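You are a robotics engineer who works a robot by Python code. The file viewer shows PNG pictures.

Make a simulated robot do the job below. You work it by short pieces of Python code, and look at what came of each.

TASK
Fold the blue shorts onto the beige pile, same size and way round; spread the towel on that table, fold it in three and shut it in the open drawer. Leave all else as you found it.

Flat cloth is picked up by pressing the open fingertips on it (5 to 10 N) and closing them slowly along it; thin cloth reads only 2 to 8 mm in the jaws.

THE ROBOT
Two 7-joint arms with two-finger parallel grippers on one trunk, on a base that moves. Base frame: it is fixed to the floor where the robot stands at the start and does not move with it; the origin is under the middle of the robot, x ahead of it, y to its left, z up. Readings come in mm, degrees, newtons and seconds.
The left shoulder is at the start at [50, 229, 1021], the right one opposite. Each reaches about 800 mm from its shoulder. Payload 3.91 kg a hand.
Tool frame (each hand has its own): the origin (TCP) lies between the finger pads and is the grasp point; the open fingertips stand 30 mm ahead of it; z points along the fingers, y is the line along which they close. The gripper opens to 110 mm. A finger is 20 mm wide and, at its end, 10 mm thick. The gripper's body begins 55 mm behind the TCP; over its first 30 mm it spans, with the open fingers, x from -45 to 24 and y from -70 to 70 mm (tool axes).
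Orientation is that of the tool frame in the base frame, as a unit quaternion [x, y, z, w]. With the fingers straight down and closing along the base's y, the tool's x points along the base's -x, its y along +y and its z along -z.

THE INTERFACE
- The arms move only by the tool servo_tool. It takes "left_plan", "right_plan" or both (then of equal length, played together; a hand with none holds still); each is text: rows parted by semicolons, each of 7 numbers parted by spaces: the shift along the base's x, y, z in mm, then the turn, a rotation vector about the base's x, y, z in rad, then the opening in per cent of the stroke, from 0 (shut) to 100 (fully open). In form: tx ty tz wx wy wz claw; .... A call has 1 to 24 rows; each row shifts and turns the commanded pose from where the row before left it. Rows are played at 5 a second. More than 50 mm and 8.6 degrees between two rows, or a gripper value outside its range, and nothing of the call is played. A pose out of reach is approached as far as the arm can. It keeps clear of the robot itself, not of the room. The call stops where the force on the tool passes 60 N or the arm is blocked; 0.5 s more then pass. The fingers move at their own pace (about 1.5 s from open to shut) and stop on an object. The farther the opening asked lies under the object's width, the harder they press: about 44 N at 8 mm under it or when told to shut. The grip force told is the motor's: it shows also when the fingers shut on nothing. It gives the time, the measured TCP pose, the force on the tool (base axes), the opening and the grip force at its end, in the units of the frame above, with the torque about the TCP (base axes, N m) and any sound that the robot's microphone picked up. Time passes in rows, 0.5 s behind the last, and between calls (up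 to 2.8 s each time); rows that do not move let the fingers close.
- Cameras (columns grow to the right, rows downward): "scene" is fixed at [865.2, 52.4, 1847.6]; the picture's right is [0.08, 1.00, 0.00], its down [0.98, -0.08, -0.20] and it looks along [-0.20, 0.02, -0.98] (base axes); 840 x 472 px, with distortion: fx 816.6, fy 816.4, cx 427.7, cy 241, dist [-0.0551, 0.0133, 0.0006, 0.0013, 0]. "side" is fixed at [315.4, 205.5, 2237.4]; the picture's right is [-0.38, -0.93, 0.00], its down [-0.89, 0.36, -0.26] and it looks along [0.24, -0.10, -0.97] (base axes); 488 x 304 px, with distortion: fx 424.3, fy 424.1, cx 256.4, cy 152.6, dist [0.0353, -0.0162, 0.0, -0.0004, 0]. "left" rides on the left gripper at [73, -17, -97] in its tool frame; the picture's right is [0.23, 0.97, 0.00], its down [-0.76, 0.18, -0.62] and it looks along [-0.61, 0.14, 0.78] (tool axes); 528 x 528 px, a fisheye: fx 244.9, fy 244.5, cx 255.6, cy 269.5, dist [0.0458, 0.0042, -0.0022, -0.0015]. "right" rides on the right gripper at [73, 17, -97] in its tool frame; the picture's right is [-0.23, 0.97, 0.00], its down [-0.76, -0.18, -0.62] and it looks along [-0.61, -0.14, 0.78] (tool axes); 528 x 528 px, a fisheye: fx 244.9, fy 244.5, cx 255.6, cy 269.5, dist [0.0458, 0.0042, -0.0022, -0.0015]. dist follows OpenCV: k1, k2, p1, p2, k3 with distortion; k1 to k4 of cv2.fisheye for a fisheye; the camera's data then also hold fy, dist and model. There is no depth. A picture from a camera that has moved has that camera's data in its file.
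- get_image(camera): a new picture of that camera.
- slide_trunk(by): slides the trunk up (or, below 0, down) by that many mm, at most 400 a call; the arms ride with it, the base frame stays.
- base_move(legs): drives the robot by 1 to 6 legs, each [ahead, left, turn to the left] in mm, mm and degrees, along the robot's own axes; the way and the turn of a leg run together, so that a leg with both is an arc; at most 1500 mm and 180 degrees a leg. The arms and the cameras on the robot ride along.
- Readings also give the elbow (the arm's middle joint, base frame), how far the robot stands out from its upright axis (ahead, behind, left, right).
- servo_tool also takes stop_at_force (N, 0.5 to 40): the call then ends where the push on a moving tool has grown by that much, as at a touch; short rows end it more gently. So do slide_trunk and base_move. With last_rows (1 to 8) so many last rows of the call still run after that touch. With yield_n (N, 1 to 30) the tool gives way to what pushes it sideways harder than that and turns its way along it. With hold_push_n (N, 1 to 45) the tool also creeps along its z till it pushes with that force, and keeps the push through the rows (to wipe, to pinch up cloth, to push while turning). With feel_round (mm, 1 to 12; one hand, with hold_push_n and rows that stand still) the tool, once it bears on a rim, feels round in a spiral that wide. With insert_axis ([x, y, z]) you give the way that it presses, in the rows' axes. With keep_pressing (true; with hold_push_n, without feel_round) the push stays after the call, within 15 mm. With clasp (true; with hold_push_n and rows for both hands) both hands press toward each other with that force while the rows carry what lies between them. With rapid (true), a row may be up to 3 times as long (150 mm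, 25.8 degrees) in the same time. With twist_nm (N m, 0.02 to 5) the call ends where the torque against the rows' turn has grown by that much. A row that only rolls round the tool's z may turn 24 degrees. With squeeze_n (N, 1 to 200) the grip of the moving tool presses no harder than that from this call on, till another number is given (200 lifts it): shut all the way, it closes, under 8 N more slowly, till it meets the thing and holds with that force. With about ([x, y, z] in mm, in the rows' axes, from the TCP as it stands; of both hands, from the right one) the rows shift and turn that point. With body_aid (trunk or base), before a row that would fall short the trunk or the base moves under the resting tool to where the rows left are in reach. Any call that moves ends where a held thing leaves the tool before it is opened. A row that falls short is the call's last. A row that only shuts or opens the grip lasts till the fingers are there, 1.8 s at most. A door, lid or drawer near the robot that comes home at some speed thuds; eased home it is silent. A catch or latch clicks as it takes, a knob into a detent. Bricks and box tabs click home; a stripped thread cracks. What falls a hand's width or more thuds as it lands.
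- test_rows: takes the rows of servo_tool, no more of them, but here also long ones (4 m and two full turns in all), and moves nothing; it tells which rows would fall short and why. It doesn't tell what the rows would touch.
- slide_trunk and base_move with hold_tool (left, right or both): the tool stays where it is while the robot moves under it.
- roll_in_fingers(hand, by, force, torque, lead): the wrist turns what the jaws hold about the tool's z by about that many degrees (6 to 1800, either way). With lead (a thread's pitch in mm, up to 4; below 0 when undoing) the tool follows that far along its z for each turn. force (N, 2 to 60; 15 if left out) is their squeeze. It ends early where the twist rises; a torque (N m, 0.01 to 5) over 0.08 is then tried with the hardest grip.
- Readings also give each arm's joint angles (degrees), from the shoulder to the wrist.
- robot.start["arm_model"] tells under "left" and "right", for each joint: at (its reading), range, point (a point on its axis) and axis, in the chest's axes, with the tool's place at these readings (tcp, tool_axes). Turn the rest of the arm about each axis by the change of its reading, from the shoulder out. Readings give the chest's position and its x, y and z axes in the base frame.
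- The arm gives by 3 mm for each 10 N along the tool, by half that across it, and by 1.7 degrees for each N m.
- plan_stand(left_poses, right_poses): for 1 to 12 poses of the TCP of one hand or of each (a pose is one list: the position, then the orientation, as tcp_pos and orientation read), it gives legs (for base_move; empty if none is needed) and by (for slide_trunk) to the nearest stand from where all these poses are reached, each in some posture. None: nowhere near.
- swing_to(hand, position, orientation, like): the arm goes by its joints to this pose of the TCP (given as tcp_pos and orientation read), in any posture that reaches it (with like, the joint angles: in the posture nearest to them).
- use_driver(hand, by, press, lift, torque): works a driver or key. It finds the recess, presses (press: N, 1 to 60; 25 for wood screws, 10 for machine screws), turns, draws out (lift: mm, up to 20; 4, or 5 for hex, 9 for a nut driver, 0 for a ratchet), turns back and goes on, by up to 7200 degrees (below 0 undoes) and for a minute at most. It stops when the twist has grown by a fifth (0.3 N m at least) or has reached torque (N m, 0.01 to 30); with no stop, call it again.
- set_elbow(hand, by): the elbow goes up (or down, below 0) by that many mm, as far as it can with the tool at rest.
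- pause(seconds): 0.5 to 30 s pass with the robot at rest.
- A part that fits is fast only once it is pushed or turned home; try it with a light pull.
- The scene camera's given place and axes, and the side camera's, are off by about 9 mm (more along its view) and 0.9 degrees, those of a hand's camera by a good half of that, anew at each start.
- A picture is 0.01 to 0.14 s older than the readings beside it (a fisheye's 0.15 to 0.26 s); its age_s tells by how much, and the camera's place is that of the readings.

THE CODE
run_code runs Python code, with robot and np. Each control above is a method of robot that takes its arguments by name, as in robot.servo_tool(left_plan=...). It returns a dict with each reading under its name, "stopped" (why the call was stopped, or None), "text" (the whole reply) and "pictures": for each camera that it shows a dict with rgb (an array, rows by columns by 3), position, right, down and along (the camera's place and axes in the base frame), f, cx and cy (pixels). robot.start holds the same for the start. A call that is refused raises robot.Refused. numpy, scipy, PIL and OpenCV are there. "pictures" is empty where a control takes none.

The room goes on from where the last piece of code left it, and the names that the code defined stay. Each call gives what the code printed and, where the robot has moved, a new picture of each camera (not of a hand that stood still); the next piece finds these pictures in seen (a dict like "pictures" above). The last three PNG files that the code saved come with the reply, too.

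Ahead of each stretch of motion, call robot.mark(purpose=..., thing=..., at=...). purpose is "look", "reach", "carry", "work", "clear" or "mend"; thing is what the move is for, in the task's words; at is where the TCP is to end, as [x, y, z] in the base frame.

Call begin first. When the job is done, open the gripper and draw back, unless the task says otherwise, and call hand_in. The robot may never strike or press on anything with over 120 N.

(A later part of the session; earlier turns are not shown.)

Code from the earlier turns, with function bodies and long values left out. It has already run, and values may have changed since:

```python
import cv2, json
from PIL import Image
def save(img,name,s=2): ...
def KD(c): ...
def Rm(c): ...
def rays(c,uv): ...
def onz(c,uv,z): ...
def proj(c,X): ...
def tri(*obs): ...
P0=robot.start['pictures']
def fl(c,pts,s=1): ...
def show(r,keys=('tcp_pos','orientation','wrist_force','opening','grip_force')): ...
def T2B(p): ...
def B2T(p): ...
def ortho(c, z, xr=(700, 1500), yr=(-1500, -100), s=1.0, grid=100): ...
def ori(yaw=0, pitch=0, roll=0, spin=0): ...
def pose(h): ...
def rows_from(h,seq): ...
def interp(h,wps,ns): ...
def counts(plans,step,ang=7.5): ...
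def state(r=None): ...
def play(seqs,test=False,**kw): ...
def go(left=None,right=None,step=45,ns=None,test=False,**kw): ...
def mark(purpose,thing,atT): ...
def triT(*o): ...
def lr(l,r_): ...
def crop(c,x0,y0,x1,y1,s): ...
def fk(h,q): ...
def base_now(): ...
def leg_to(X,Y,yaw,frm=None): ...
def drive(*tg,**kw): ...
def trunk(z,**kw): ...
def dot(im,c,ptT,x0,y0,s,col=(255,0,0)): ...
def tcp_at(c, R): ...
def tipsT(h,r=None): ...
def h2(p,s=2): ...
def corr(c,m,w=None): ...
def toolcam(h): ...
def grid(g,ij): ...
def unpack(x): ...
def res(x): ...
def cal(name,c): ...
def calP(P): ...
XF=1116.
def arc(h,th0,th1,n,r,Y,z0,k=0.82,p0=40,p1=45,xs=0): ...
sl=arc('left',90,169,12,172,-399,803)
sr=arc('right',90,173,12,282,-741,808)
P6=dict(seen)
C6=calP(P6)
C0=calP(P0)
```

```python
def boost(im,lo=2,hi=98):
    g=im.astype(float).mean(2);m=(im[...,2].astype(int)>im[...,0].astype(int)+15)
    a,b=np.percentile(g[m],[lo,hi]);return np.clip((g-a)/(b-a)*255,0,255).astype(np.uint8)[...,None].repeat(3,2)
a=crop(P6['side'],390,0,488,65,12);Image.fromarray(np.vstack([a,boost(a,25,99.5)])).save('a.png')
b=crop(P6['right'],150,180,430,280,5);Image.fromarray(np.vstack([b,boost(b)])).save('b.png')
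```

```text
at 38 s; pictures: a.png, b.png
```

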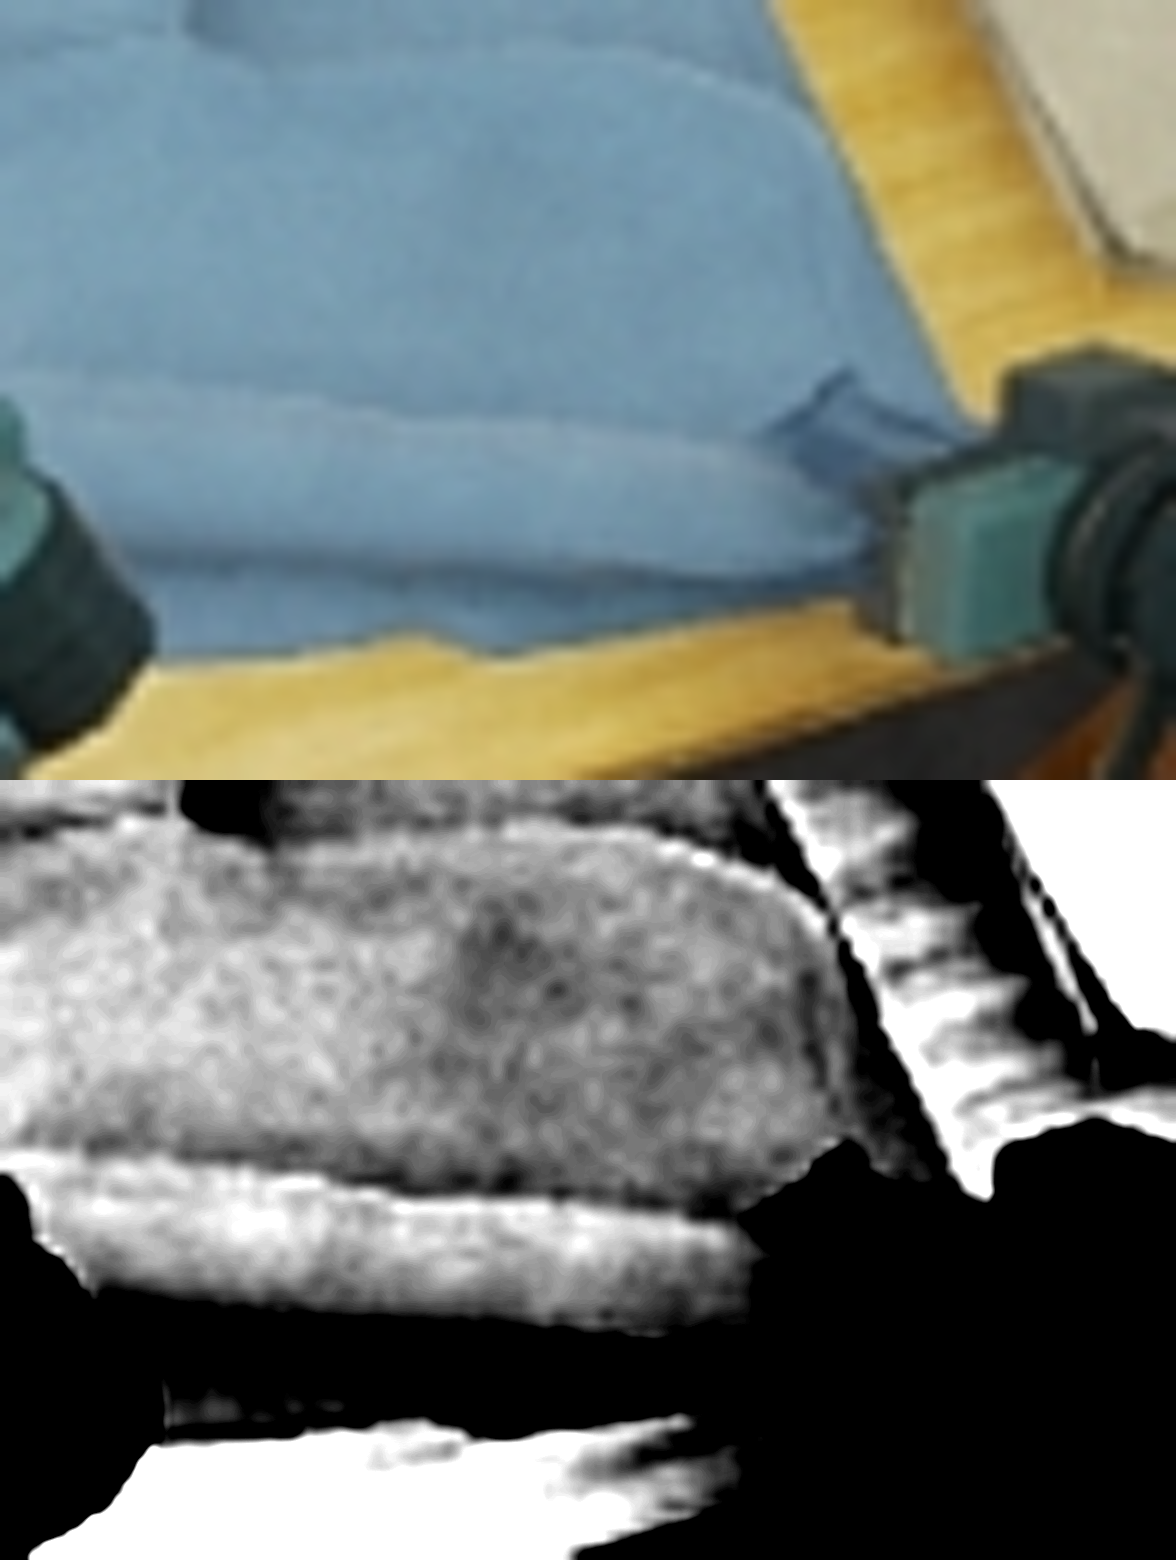

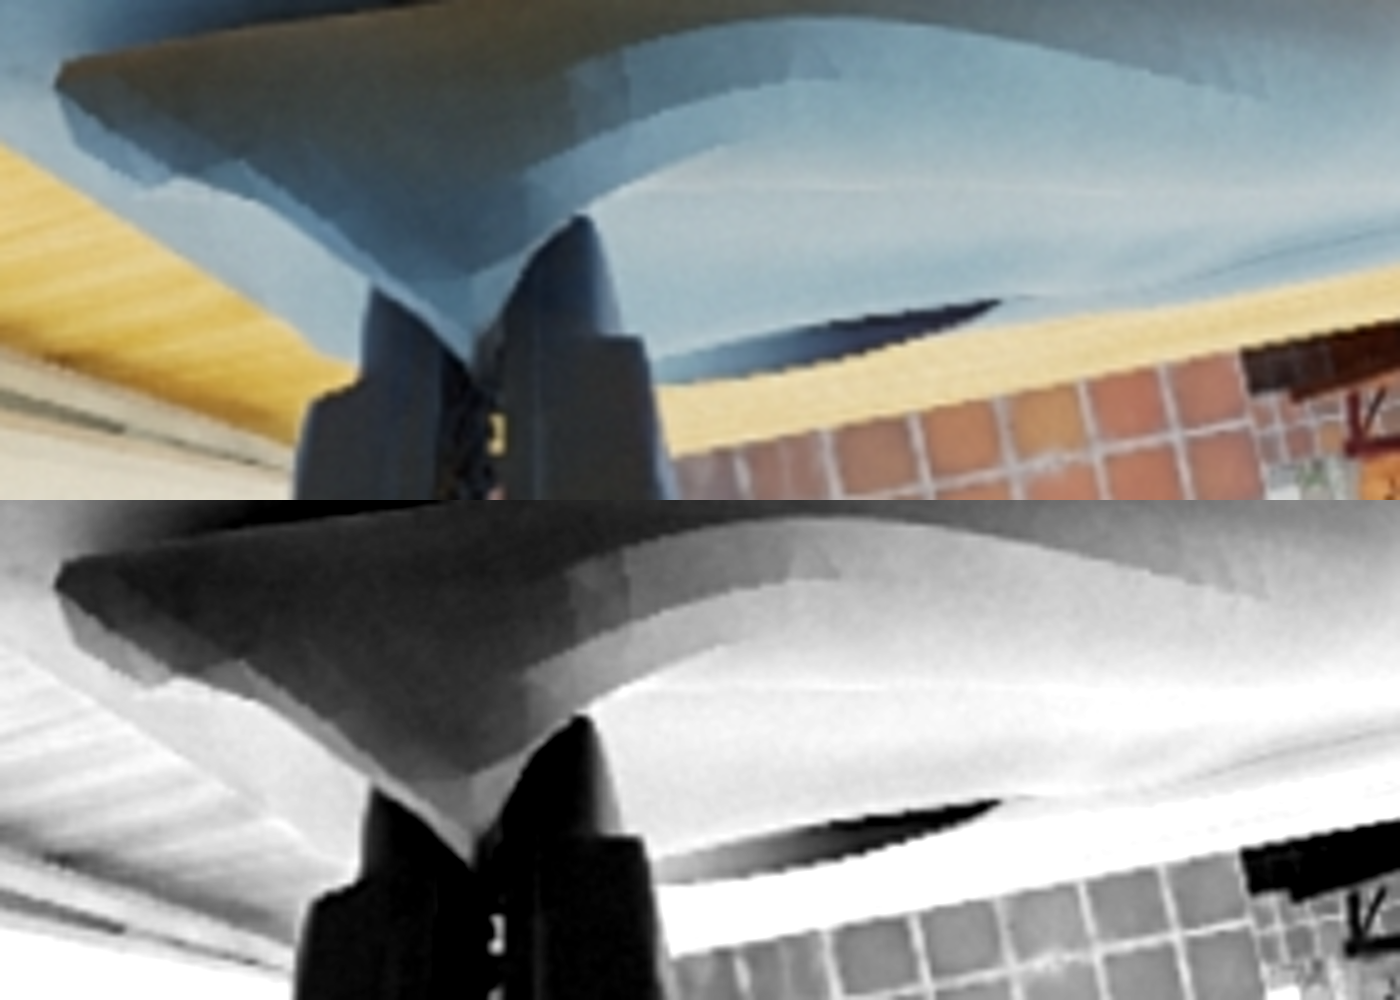

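```python
mark('mend','blue shorts',(1120,-741,1110))
R45=ori(0,47)
r=go(left=[(tcp_at((1020,-399,915),R45),R45,0),(tcp_at((1128,-397,968),R45),R45,0)],right=[(tcp_at((950,-741,985),R45),R45,0),(tcp_at((1132,-743,1085),R45),R45,0)],step=30)
```

```text
stopped: None t 41.6 base [ 377.7 -628.3] -3.9 chest z 1054.8
 left: T[1112.7 -397.4  995.7] z-axis[ 73.   0. -68.] y-axis[ -0. 100.   0.] F[ 0.2 -0.6 -0.1] open 4.4 grip 44.5 q[ 85.  27. -65.  60.  51. -66.  31.] elbow[ 711. -275. 1040.]
 right: T[1117.7 -743.1 1113.4] z-axis[ 73.  -0. -68.] y-axis[  0. 100.  -0.] F[-0.3  0.4 -0.9] open 4.4 grip 43.9 q[ 104.    5.  -74.   34. -119.   70. -150.] elbow[ 726. -867. 1136.]
  ["left joints allow a turn about the tool's z of: [210.0, -190.0]", "right joints allow a turn about the tool's z of: [330.0, -20.0]"]
at 42 s; pictures: scene, right, left, side
```

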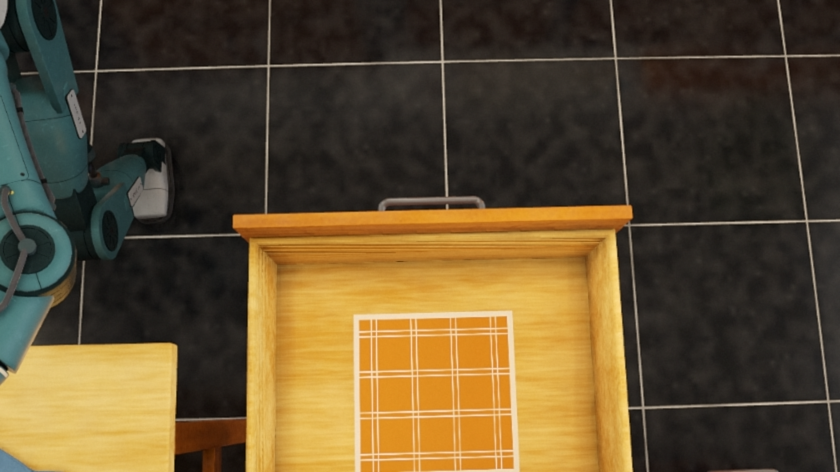

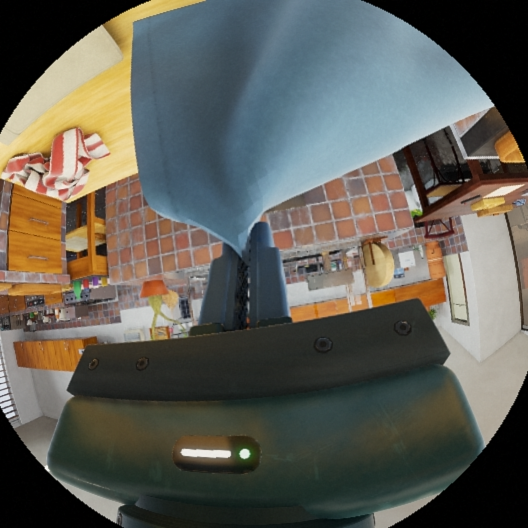

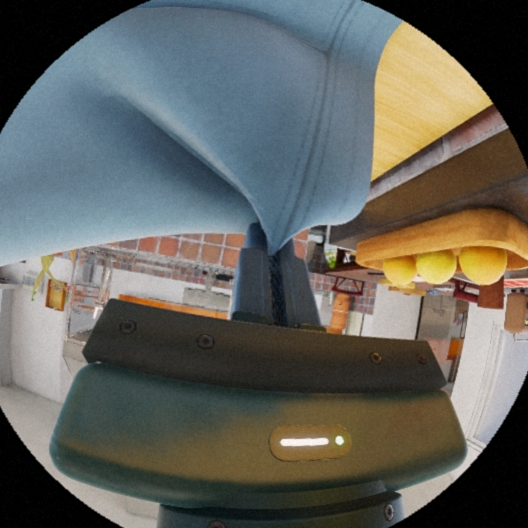

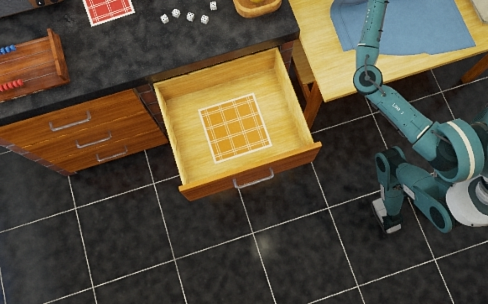

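```python
def arc2(ths,rs,Y,n,p0,p1,z0=800,xf=XF):
    out=[]
    for i,th in enumerate(np.linspace(ths[0],ths[-1],n+1)[1:]):
        R=ori(0,p0+(p1-p0)*(i+1)/n);a=np.radians(th);rr=np.interp(th,ths,rs)
        out.append((tcp_at((xf+rr*np.cos(a),Y,z0+rr*np.sin(a)),R),R,0))
    return out
mark('work','blue shorts',(870,-743,863))
sl=arc2([86,110,130,150,162],[169,162,149,134,124],-397,16,47,62);sr=arc2([87,110,130,150,170],[285,277,263,247,230],-744,16,47,62)
r=play({'left':sl,'right':sr})
P7=dict(r['pictures']);
```

```text
stopped: None t 46.5 base [ 377.7 -628.3] -3.9 chest z 1055.0
 left: T[ 976.5 -396.2  861.3] z-axis[ 88.   0. -47.] y-axis[ -0. 100.   0.] F[-0.4 -1.9 -0.5] open 4.4 grip 43.3 q[ 58.  51. -69. 107.  15. -58.  68.] elbow[ 611. -171.  951.]
 right: T[ 867.4 -743.5  862.1] z-axis[ 88.   0. -47.] y-axis[  0. 100.   0.] F[-0.5  1.5  0.5] open 4.4 grip 44.0 q[  97.   34. -120.  126. -164.   81.  -67.] elbow[  693. -1016.  1077.]
  ["left joints allow a turn about the tool's z of: [290.0, -180.0]", "right joints allow a turn about the tool's z of: [240.0, -130.0]"]
at 47 s; pictures: scene, right, left, side
```

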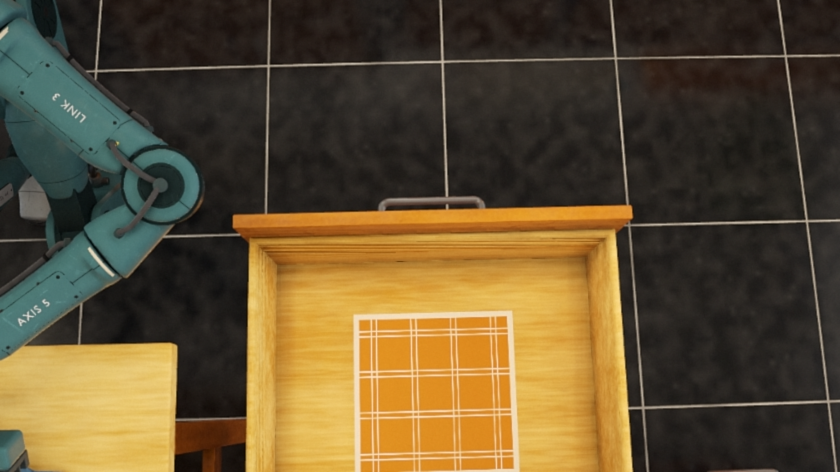

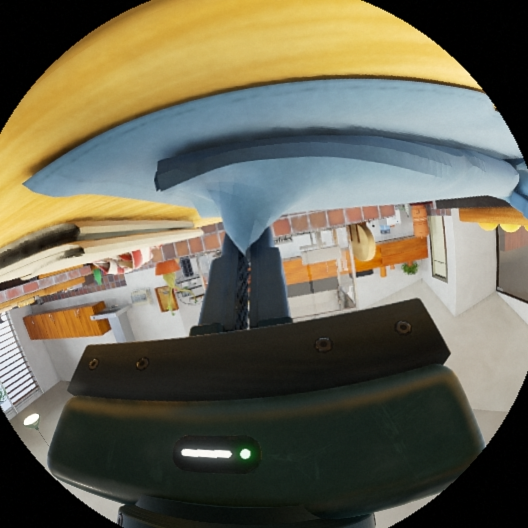

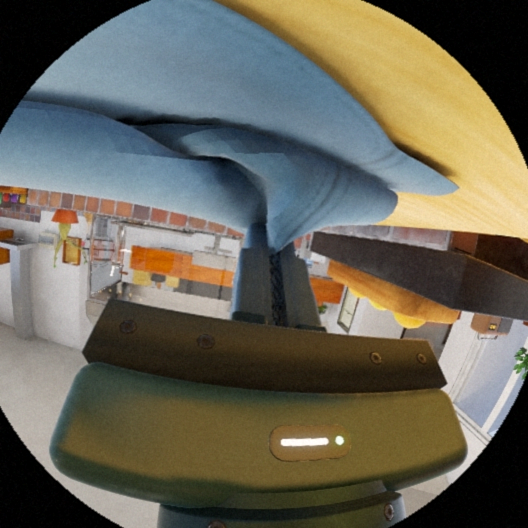

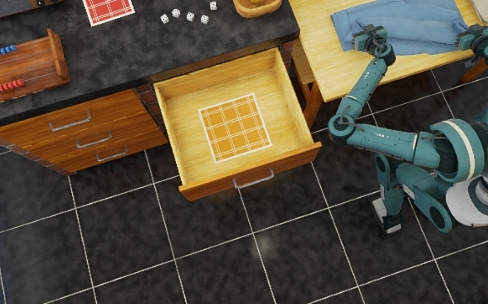

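```python
P7=dict(seen);C7=calP(P7)
a=ortho(C7['side'],810,xr=(740,1200),yr=(-900,-250),s=1.8,grid=0);Image.fromarray(np.vstack([ortho(C7['side'],810,xr=(740,1200),yr=(-900,-250),s=1.8,grid=50),boost(a,25,99.5)])).save('o.png')
```

```text
at 47 s; pictures: o.png
```

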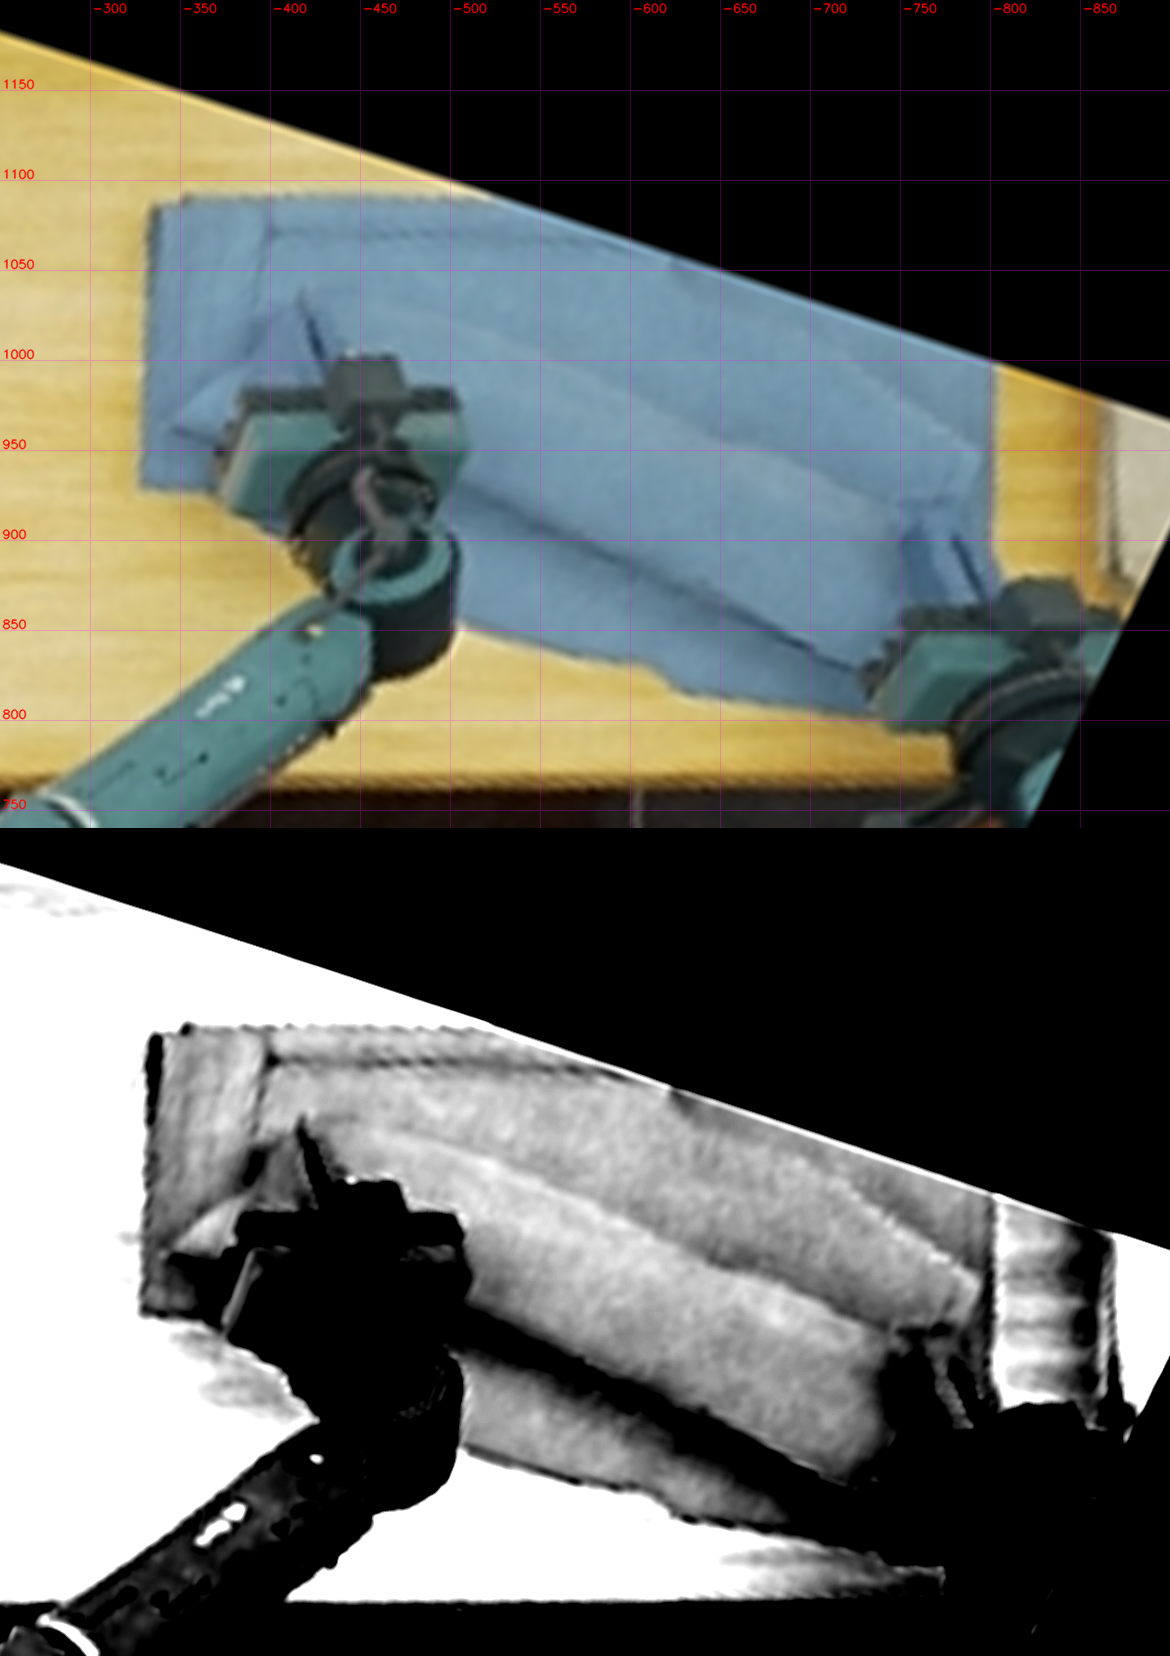

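```python
R62=ori(0,60)
mark('mend','blue shorts',(1150,-741,1070))
r=go(left=[(tcp_at((1060,-398,915),R62),R62,0),(tcp_at((1165,-399,945),R62),R62,0)],right=[(tcp_at((1000,-742,990),R62),R62,0),(tcp_at((1175,-741,1050),R62),R62,0)],step=35)
P8=dict(r['pictures']) 
mark('work','blue shorts',(895,-741,862))
r=go(left=[(tcp_at((1122,-399,935),R62),R62,0),(tcp_at((1025,-399,838),R62),R62,0)],right=[(tcp_at((1120,-741,1042),R62),R62,0),(tcp_at((917,-741,840),R62),R62,0)],step=25)
```

```text
stopped: None t 50.2 base [ 377.7 -628.3] -3.9 chest z 1054.4
 left: T[1144.  -399.4  968.7] z-axis[ 87.   1. -50.] y-axis[ -0. 100.   0.] F[ 0.2 -0.2 -0.5] open 4.4 grip 44.2 q[ 80.  27. -67.  59.  39. -49.  38.] elbow[ 710. -276. 1012.]
 right: T[1154.6 -741.1 1073.5] z-axis[ 87.  -0. -50.] y-axis[ -0. 100.  -0.] F[-0.5  0.4 -0.9] open 4.4 grip 43.9 q[ 106.    8. -102.   40. -111.   47. -135.] elbow[ 727. -880. 1133.]
  ["left joints allow a turn about the tool's z of: [240.0, -200.0]", "right joints allow a turn about the tool's z of: [320.0, -40.0]"]
stopped: None t 53.9 base [ 377.7 -628.3] -3.9 chest z 1055.1
 left: T[1003.5 -399.1  861.3] z-axis[ 87.  -1. -50.] y-axis[  1. 100.  -1.] F[ 0.2 -0.4 -0.3] open 4.4 grip 44.2 q[ 61.  48. -69. 100.  20. -56.  64.] elbow[ 627. -184.  953.]
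 right: T[ 895.3 -741.8  864.8] z-axis[ 86.   0. -50.] y-axis[ -0. 100.  -0.] F[0.4 0.7 0. ] open 4.4 grip 44.2 q[  98.   33. -118.  120. -159.   75.  -71.] elbow[  694. -1014.  1083.]
  ["left joints allow a turn about the tool's z of: [290.0, -190.0]", "right joints allow a turn about the tool's z of: [250.0, -130.0]"]
at 54 s; pictures: scene, right, left, side
```

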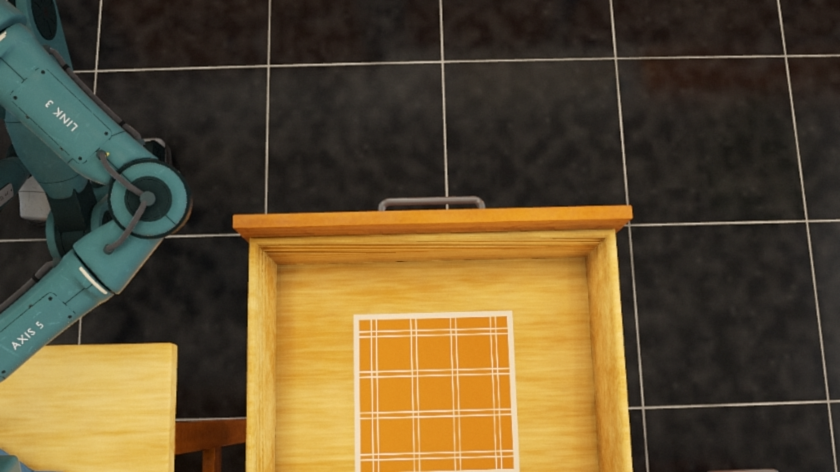

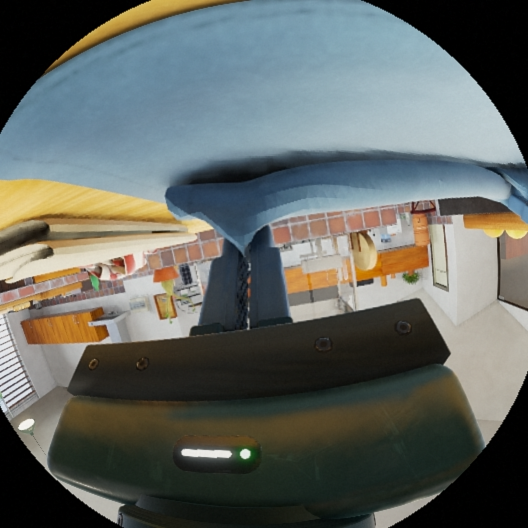

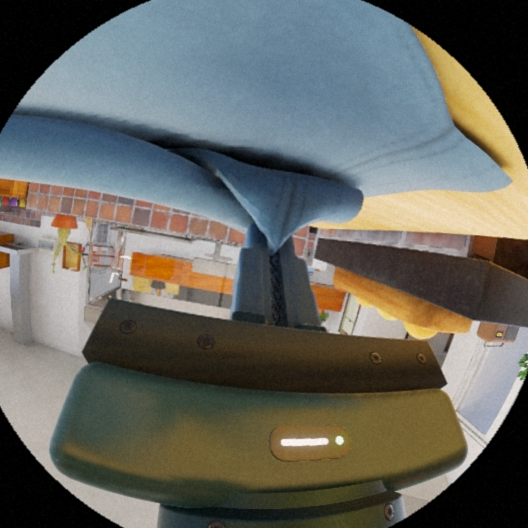

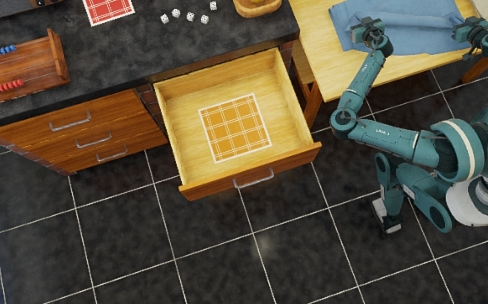

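```python
P9=dict(seen);C9=calP(P9)
def sideview(C,z=810,xr=(740,1200),yr=(-900,-250)):
    a=ortho(C['side'],z,xr=xr,yr=yr,s=1.6,grid=0);Image.fromarray(np.vstack([ortho(C['side'],z,xr=xr,yr=yr,s=1.6,grid=50),boost(a,25,99.5)])).save('o.png')
sideview(C9)
```

```text
at 54 s; pictures: o.png
```

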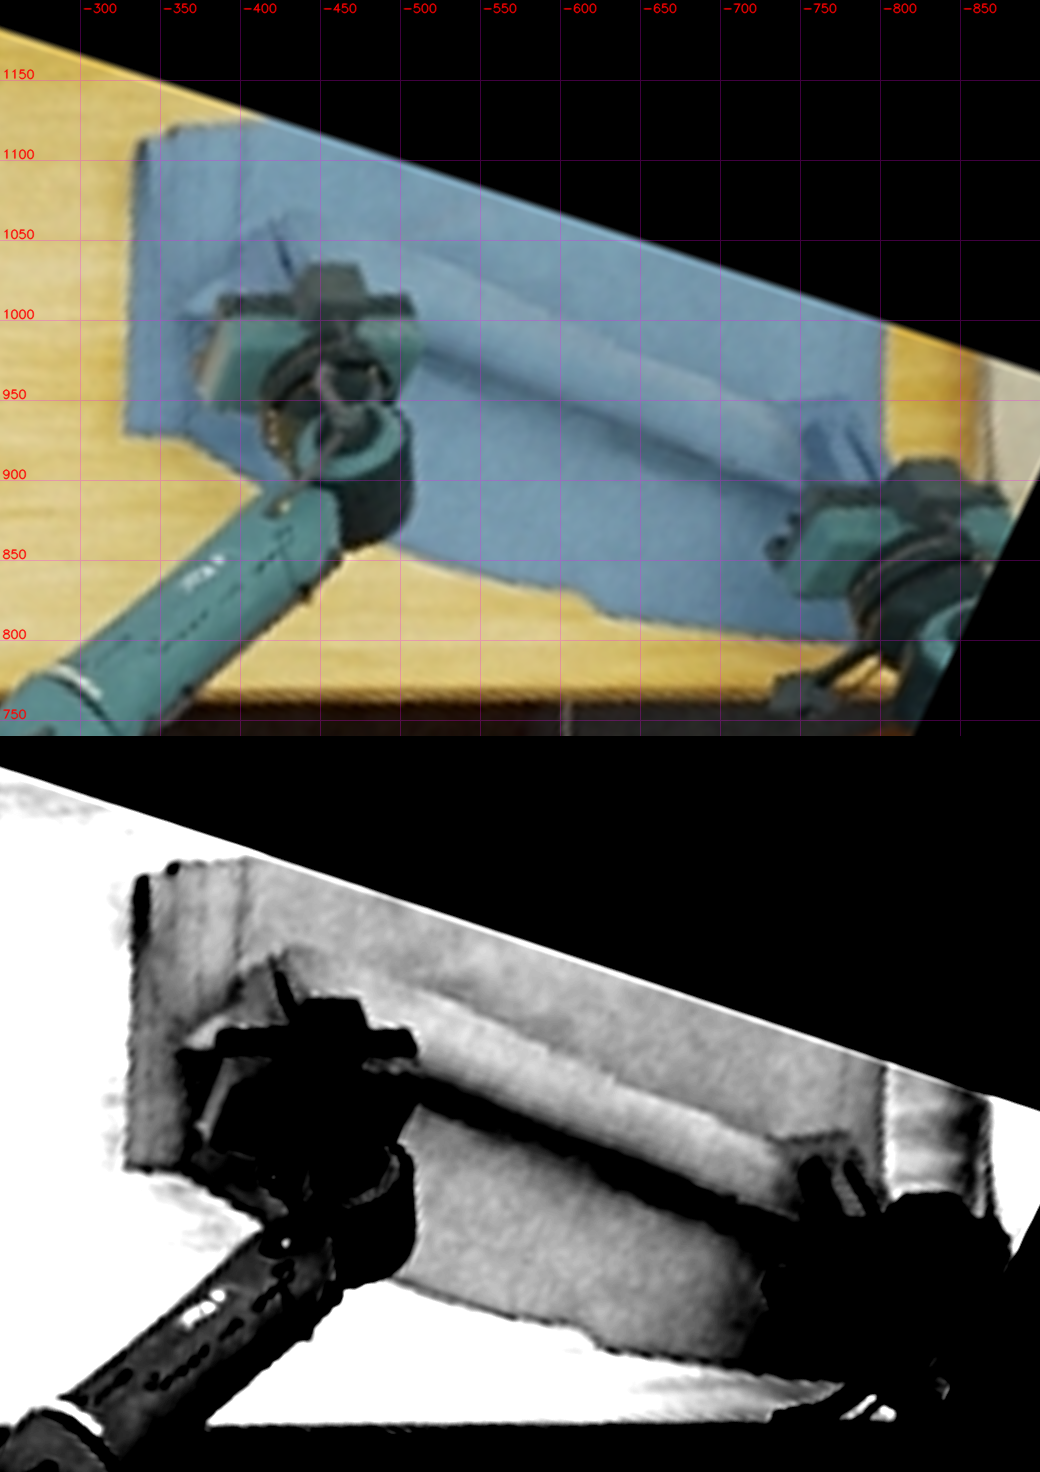

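```python
mark('clear','blue shorts',(840,-760,960))
R55=ori(0,55);R25=ori(0,25)
r=go(left=[(tcp_at((1015,-392,829),R62),R62,25),(tcp_at((1008,-388,828),R62),R62,30),(tcp_at((925,-385,828),R55),R55,30),((900,-400,960),R25,55)],
     right=[(tcp_at((907,-748,832),R62),R62,25),(tcp_at((900,-752,831),R62),R62,30),(tcp_at((810,-757,831),R55),R55,30),((830,-760,960),R25,55)],ns=[3,2,7,5])
```

```text
stopped: None t 58.2 base [ 377.7 -628.3] -3.9 chest z 1054.4
 left: T[ 899.2 -399.8  959.8] z-axis[ 42.   1. -91.] y-axis[ -0. 100.   1.] F[ 0.2  0.  -0.3] open 60.6 grip 0.2 q[ 80.  48. -62. 106.  68. -96.  51.] elbow[ 646. -180. 1025.]
 right: T[ 830.3 -760.   959.3] z-axis[ 42.   0. -91.] y-axis[ -0. 100.   0.] F[-0.2  0.3 -0.1] open 60.3 grip 0.2 q[ 114.   40. -102.  118.  -97.   79. -101.] elbow[  655. -1045.  1151.]
  ["left joints allow a turn about the tool's z of: [220.0, -130.0]", "right joints allow a turn about the tool's z of: [270.0, -70.0]"]
at 58 s; pictures: scene, right, left, side
```

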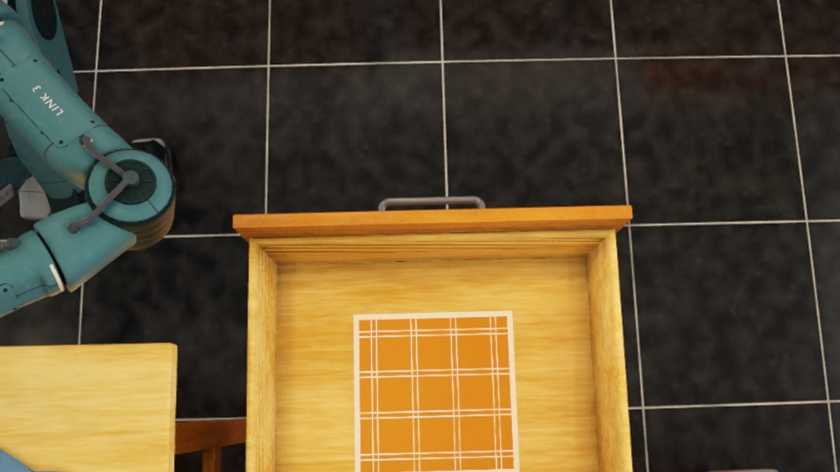

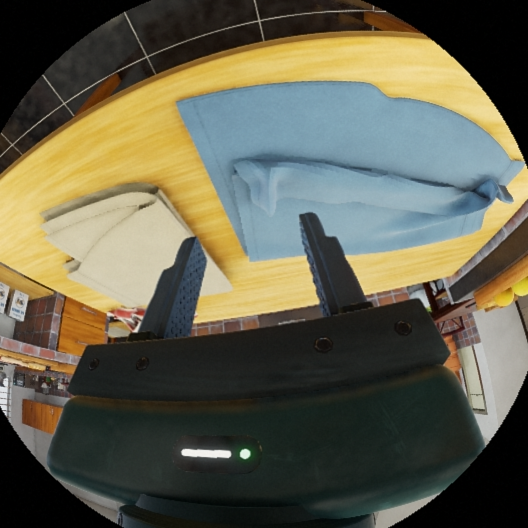

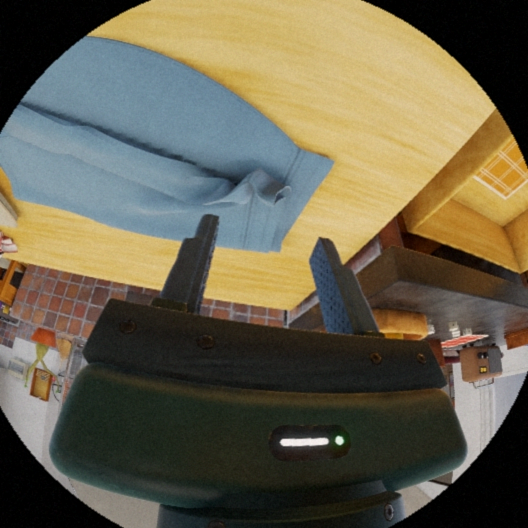

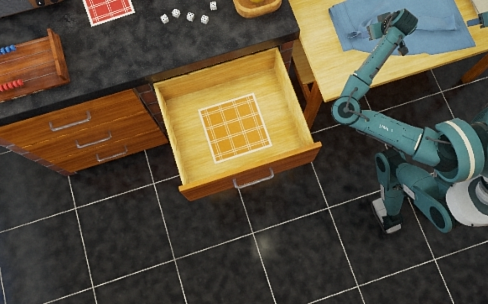

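```python
P10=dict(seen);C10=calP(P10)
Image.fromarray(np.vstack([crop(P10['left'],0,90,350,270,4),crop(P10['right'],178,100,528,280,4)])).save('a.png')
Image.fromarray(np.vstack([ortho(C10['left'],812,xr=(760,1200),yr=(-900,-250),s=1.6,grid=50),ortho(C10['right'],812,xr=(760,1200),yr=(-900,-250),s=1.6,grid=50)])).save('o.png')
```

```text
at 58 s; pictures: a.png, o.png
```

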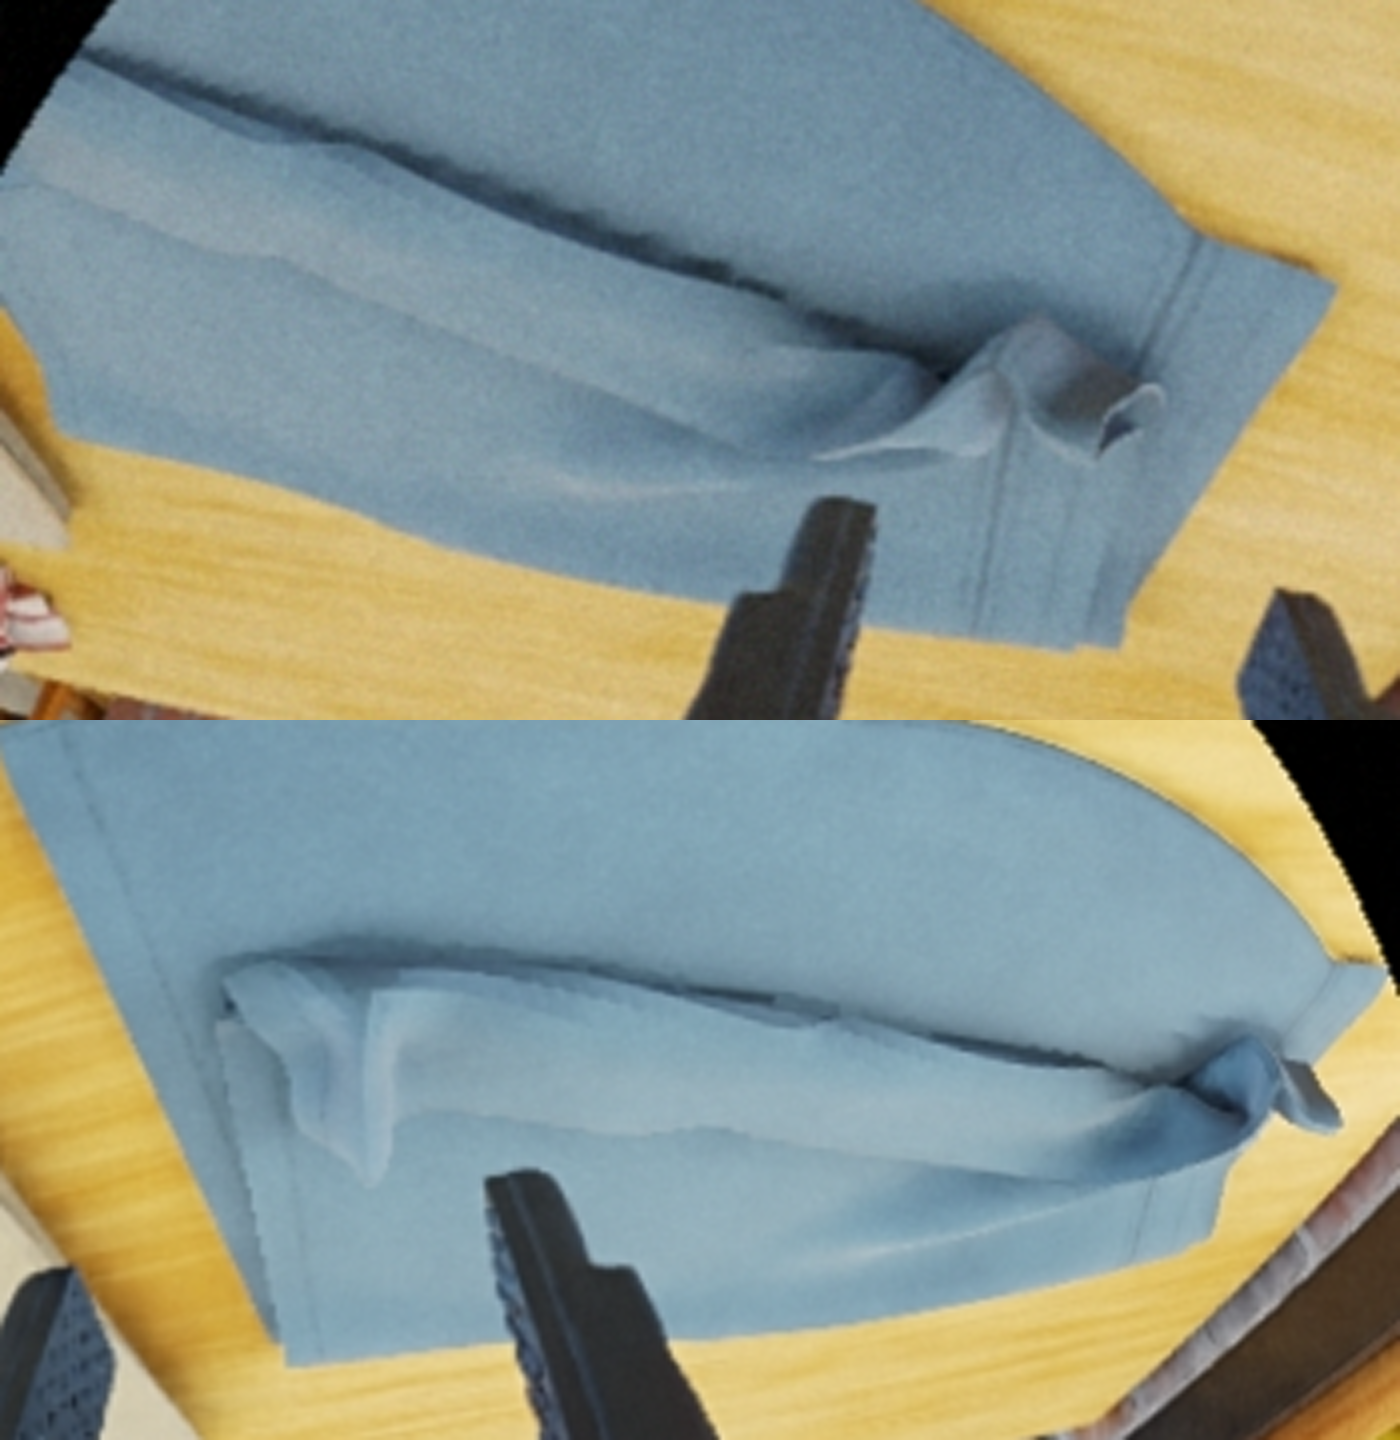

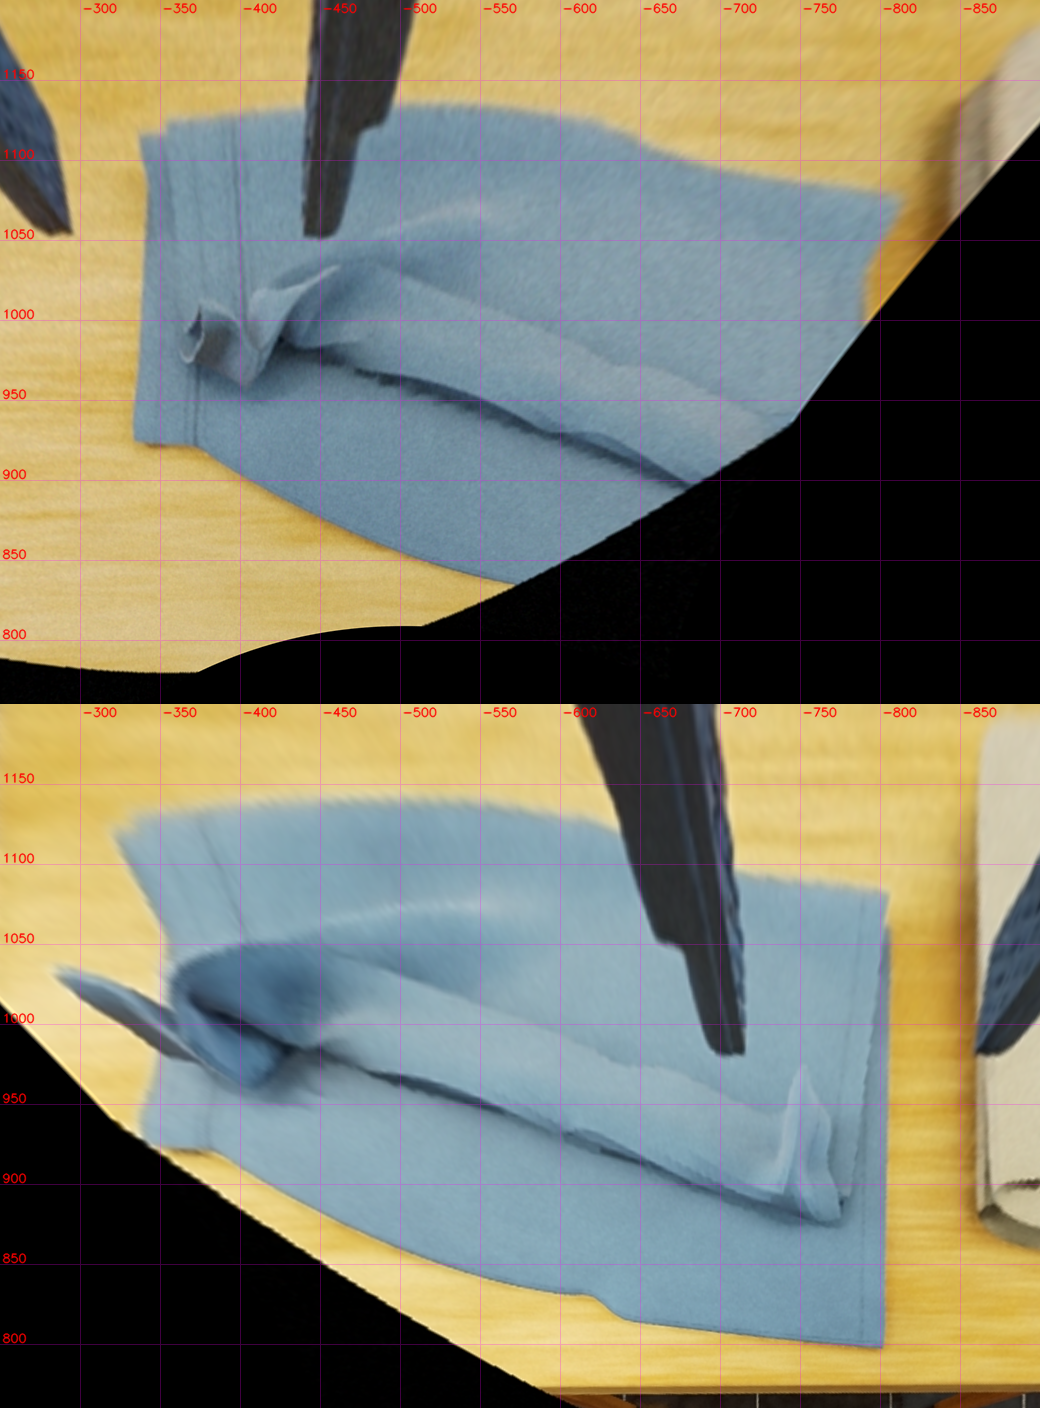

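```python
def Lc(p): return (C10['left'],h2(p,4)+[0,90])
def Rc(p): return (C10['right'],h2((p[0],p[1]-720),4)+[178,100])
a=crop(P10['left'],190,150,310,220,10);b=crop(P10['right'],450,160,528,215,10)
def epi(im,ca,uv,cb,x0,y0,s,col):
    for z in range(800,880,10): dot(im,cb,B2T(onz(ca,[uv],z)),x0,y0,s,col)
pts=[(1160,390),(1103,450),(1035,318),(1015,400),(985,452),(815,458),(1095,465)]
cols=[(255,0,0),(0,255,0),(255,255,0),(255,0,255),(0,255,255),(255,255,255),(0,0,0)]
b=crop(P10['right'],420,160,528,230,11)
for p,c in zip(pts,cols):
    uv=Lc(p)[1];cv2.circle(a,tuple(((uv-[190,150]+.5)*10).astype(int).tolist()),4,c,-1);epi(b,C10['left'],uv,C10['right'],420,160,11,c)
    print(c,[B2T(onz(C10['left'],[uv],z))[0].round().tolist() for z in (810,830,850)])
Image.fromarray(np.vstack([a[:,:1188],b])).save('a.png')
Image.fromarray(np.vstack([crop(P10['right'],215,145,335,235,10),crop(P10['side'],340,0,460,60,10)])).save('b.png')
for p in [(372,1182),(378,995),(300,1130),(228,985),(440,1112)]:
    print(p,[B2T(onz(C10['right'],[Rc(p)[1]],z))[0].round().tolist() for z in (810,825,840)])
```

```text
(255, 0, 0) [[977.0, -364.0, 810.0], [959.0, -370.0, 830.0], [941.0, -376.0, 850.0]]
(0, 255, 0) [[1007.0, -373.0, 810.0], [986.0, -378.0, 830.0], [965.0, -383.0, 850.0]]
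(255, 255, 0) [[962.0, -404.0, 810.0], [945.0, -406.0, 830.0], [928.0, -408.0, 850.0]]
(255, 0, 255) [[994.0, -403.0, 810.0], [974.0, -405.0, 830.0], [954.0, -407.0, 850.0]]
(0, 255, 255) [[1019.0, -408.0, 810.0], [996.0, -410.0, 830.0], [974.0, -411.0, 850.0]]
(255, 255, 255) [[1036.0, -461.0, 810.0], [1012.0, -458.0, 830.0], [989.0, -454.0, 850.0]]
(0, 0, 0) [[1014.0, -374.0, 810.0], [993.0, -379.0, 830.0], [971.0, -384.0, 850.0]]
(372, 1182) [[975.0, -752.0, 810.0], [956.0, -751.0, 825.0], [938.0, -750.0, 840.0]]
(378, 995) [[898.0, -738.0, 810.0], [885.0, -738.0, 825.0], [872.0, -738.0, 840.0]]
(300, 1130) [[943.0, -769.0, 810.0], [927.0, -767.0, 825.0], [911.0, -764.0, 840.0]]
(228, 985) [[883.0, -774.0, 810.0], [872.0, -772.0, 825.0], [860.0, -769.0, 840.0]]
(440, 1112) [[948.0, -726.0, 810.0], [932.0, -727.0, 825.0], [915.0, -728.0, 840.0]]
at 58 s; pictures: a.png, b.png
```

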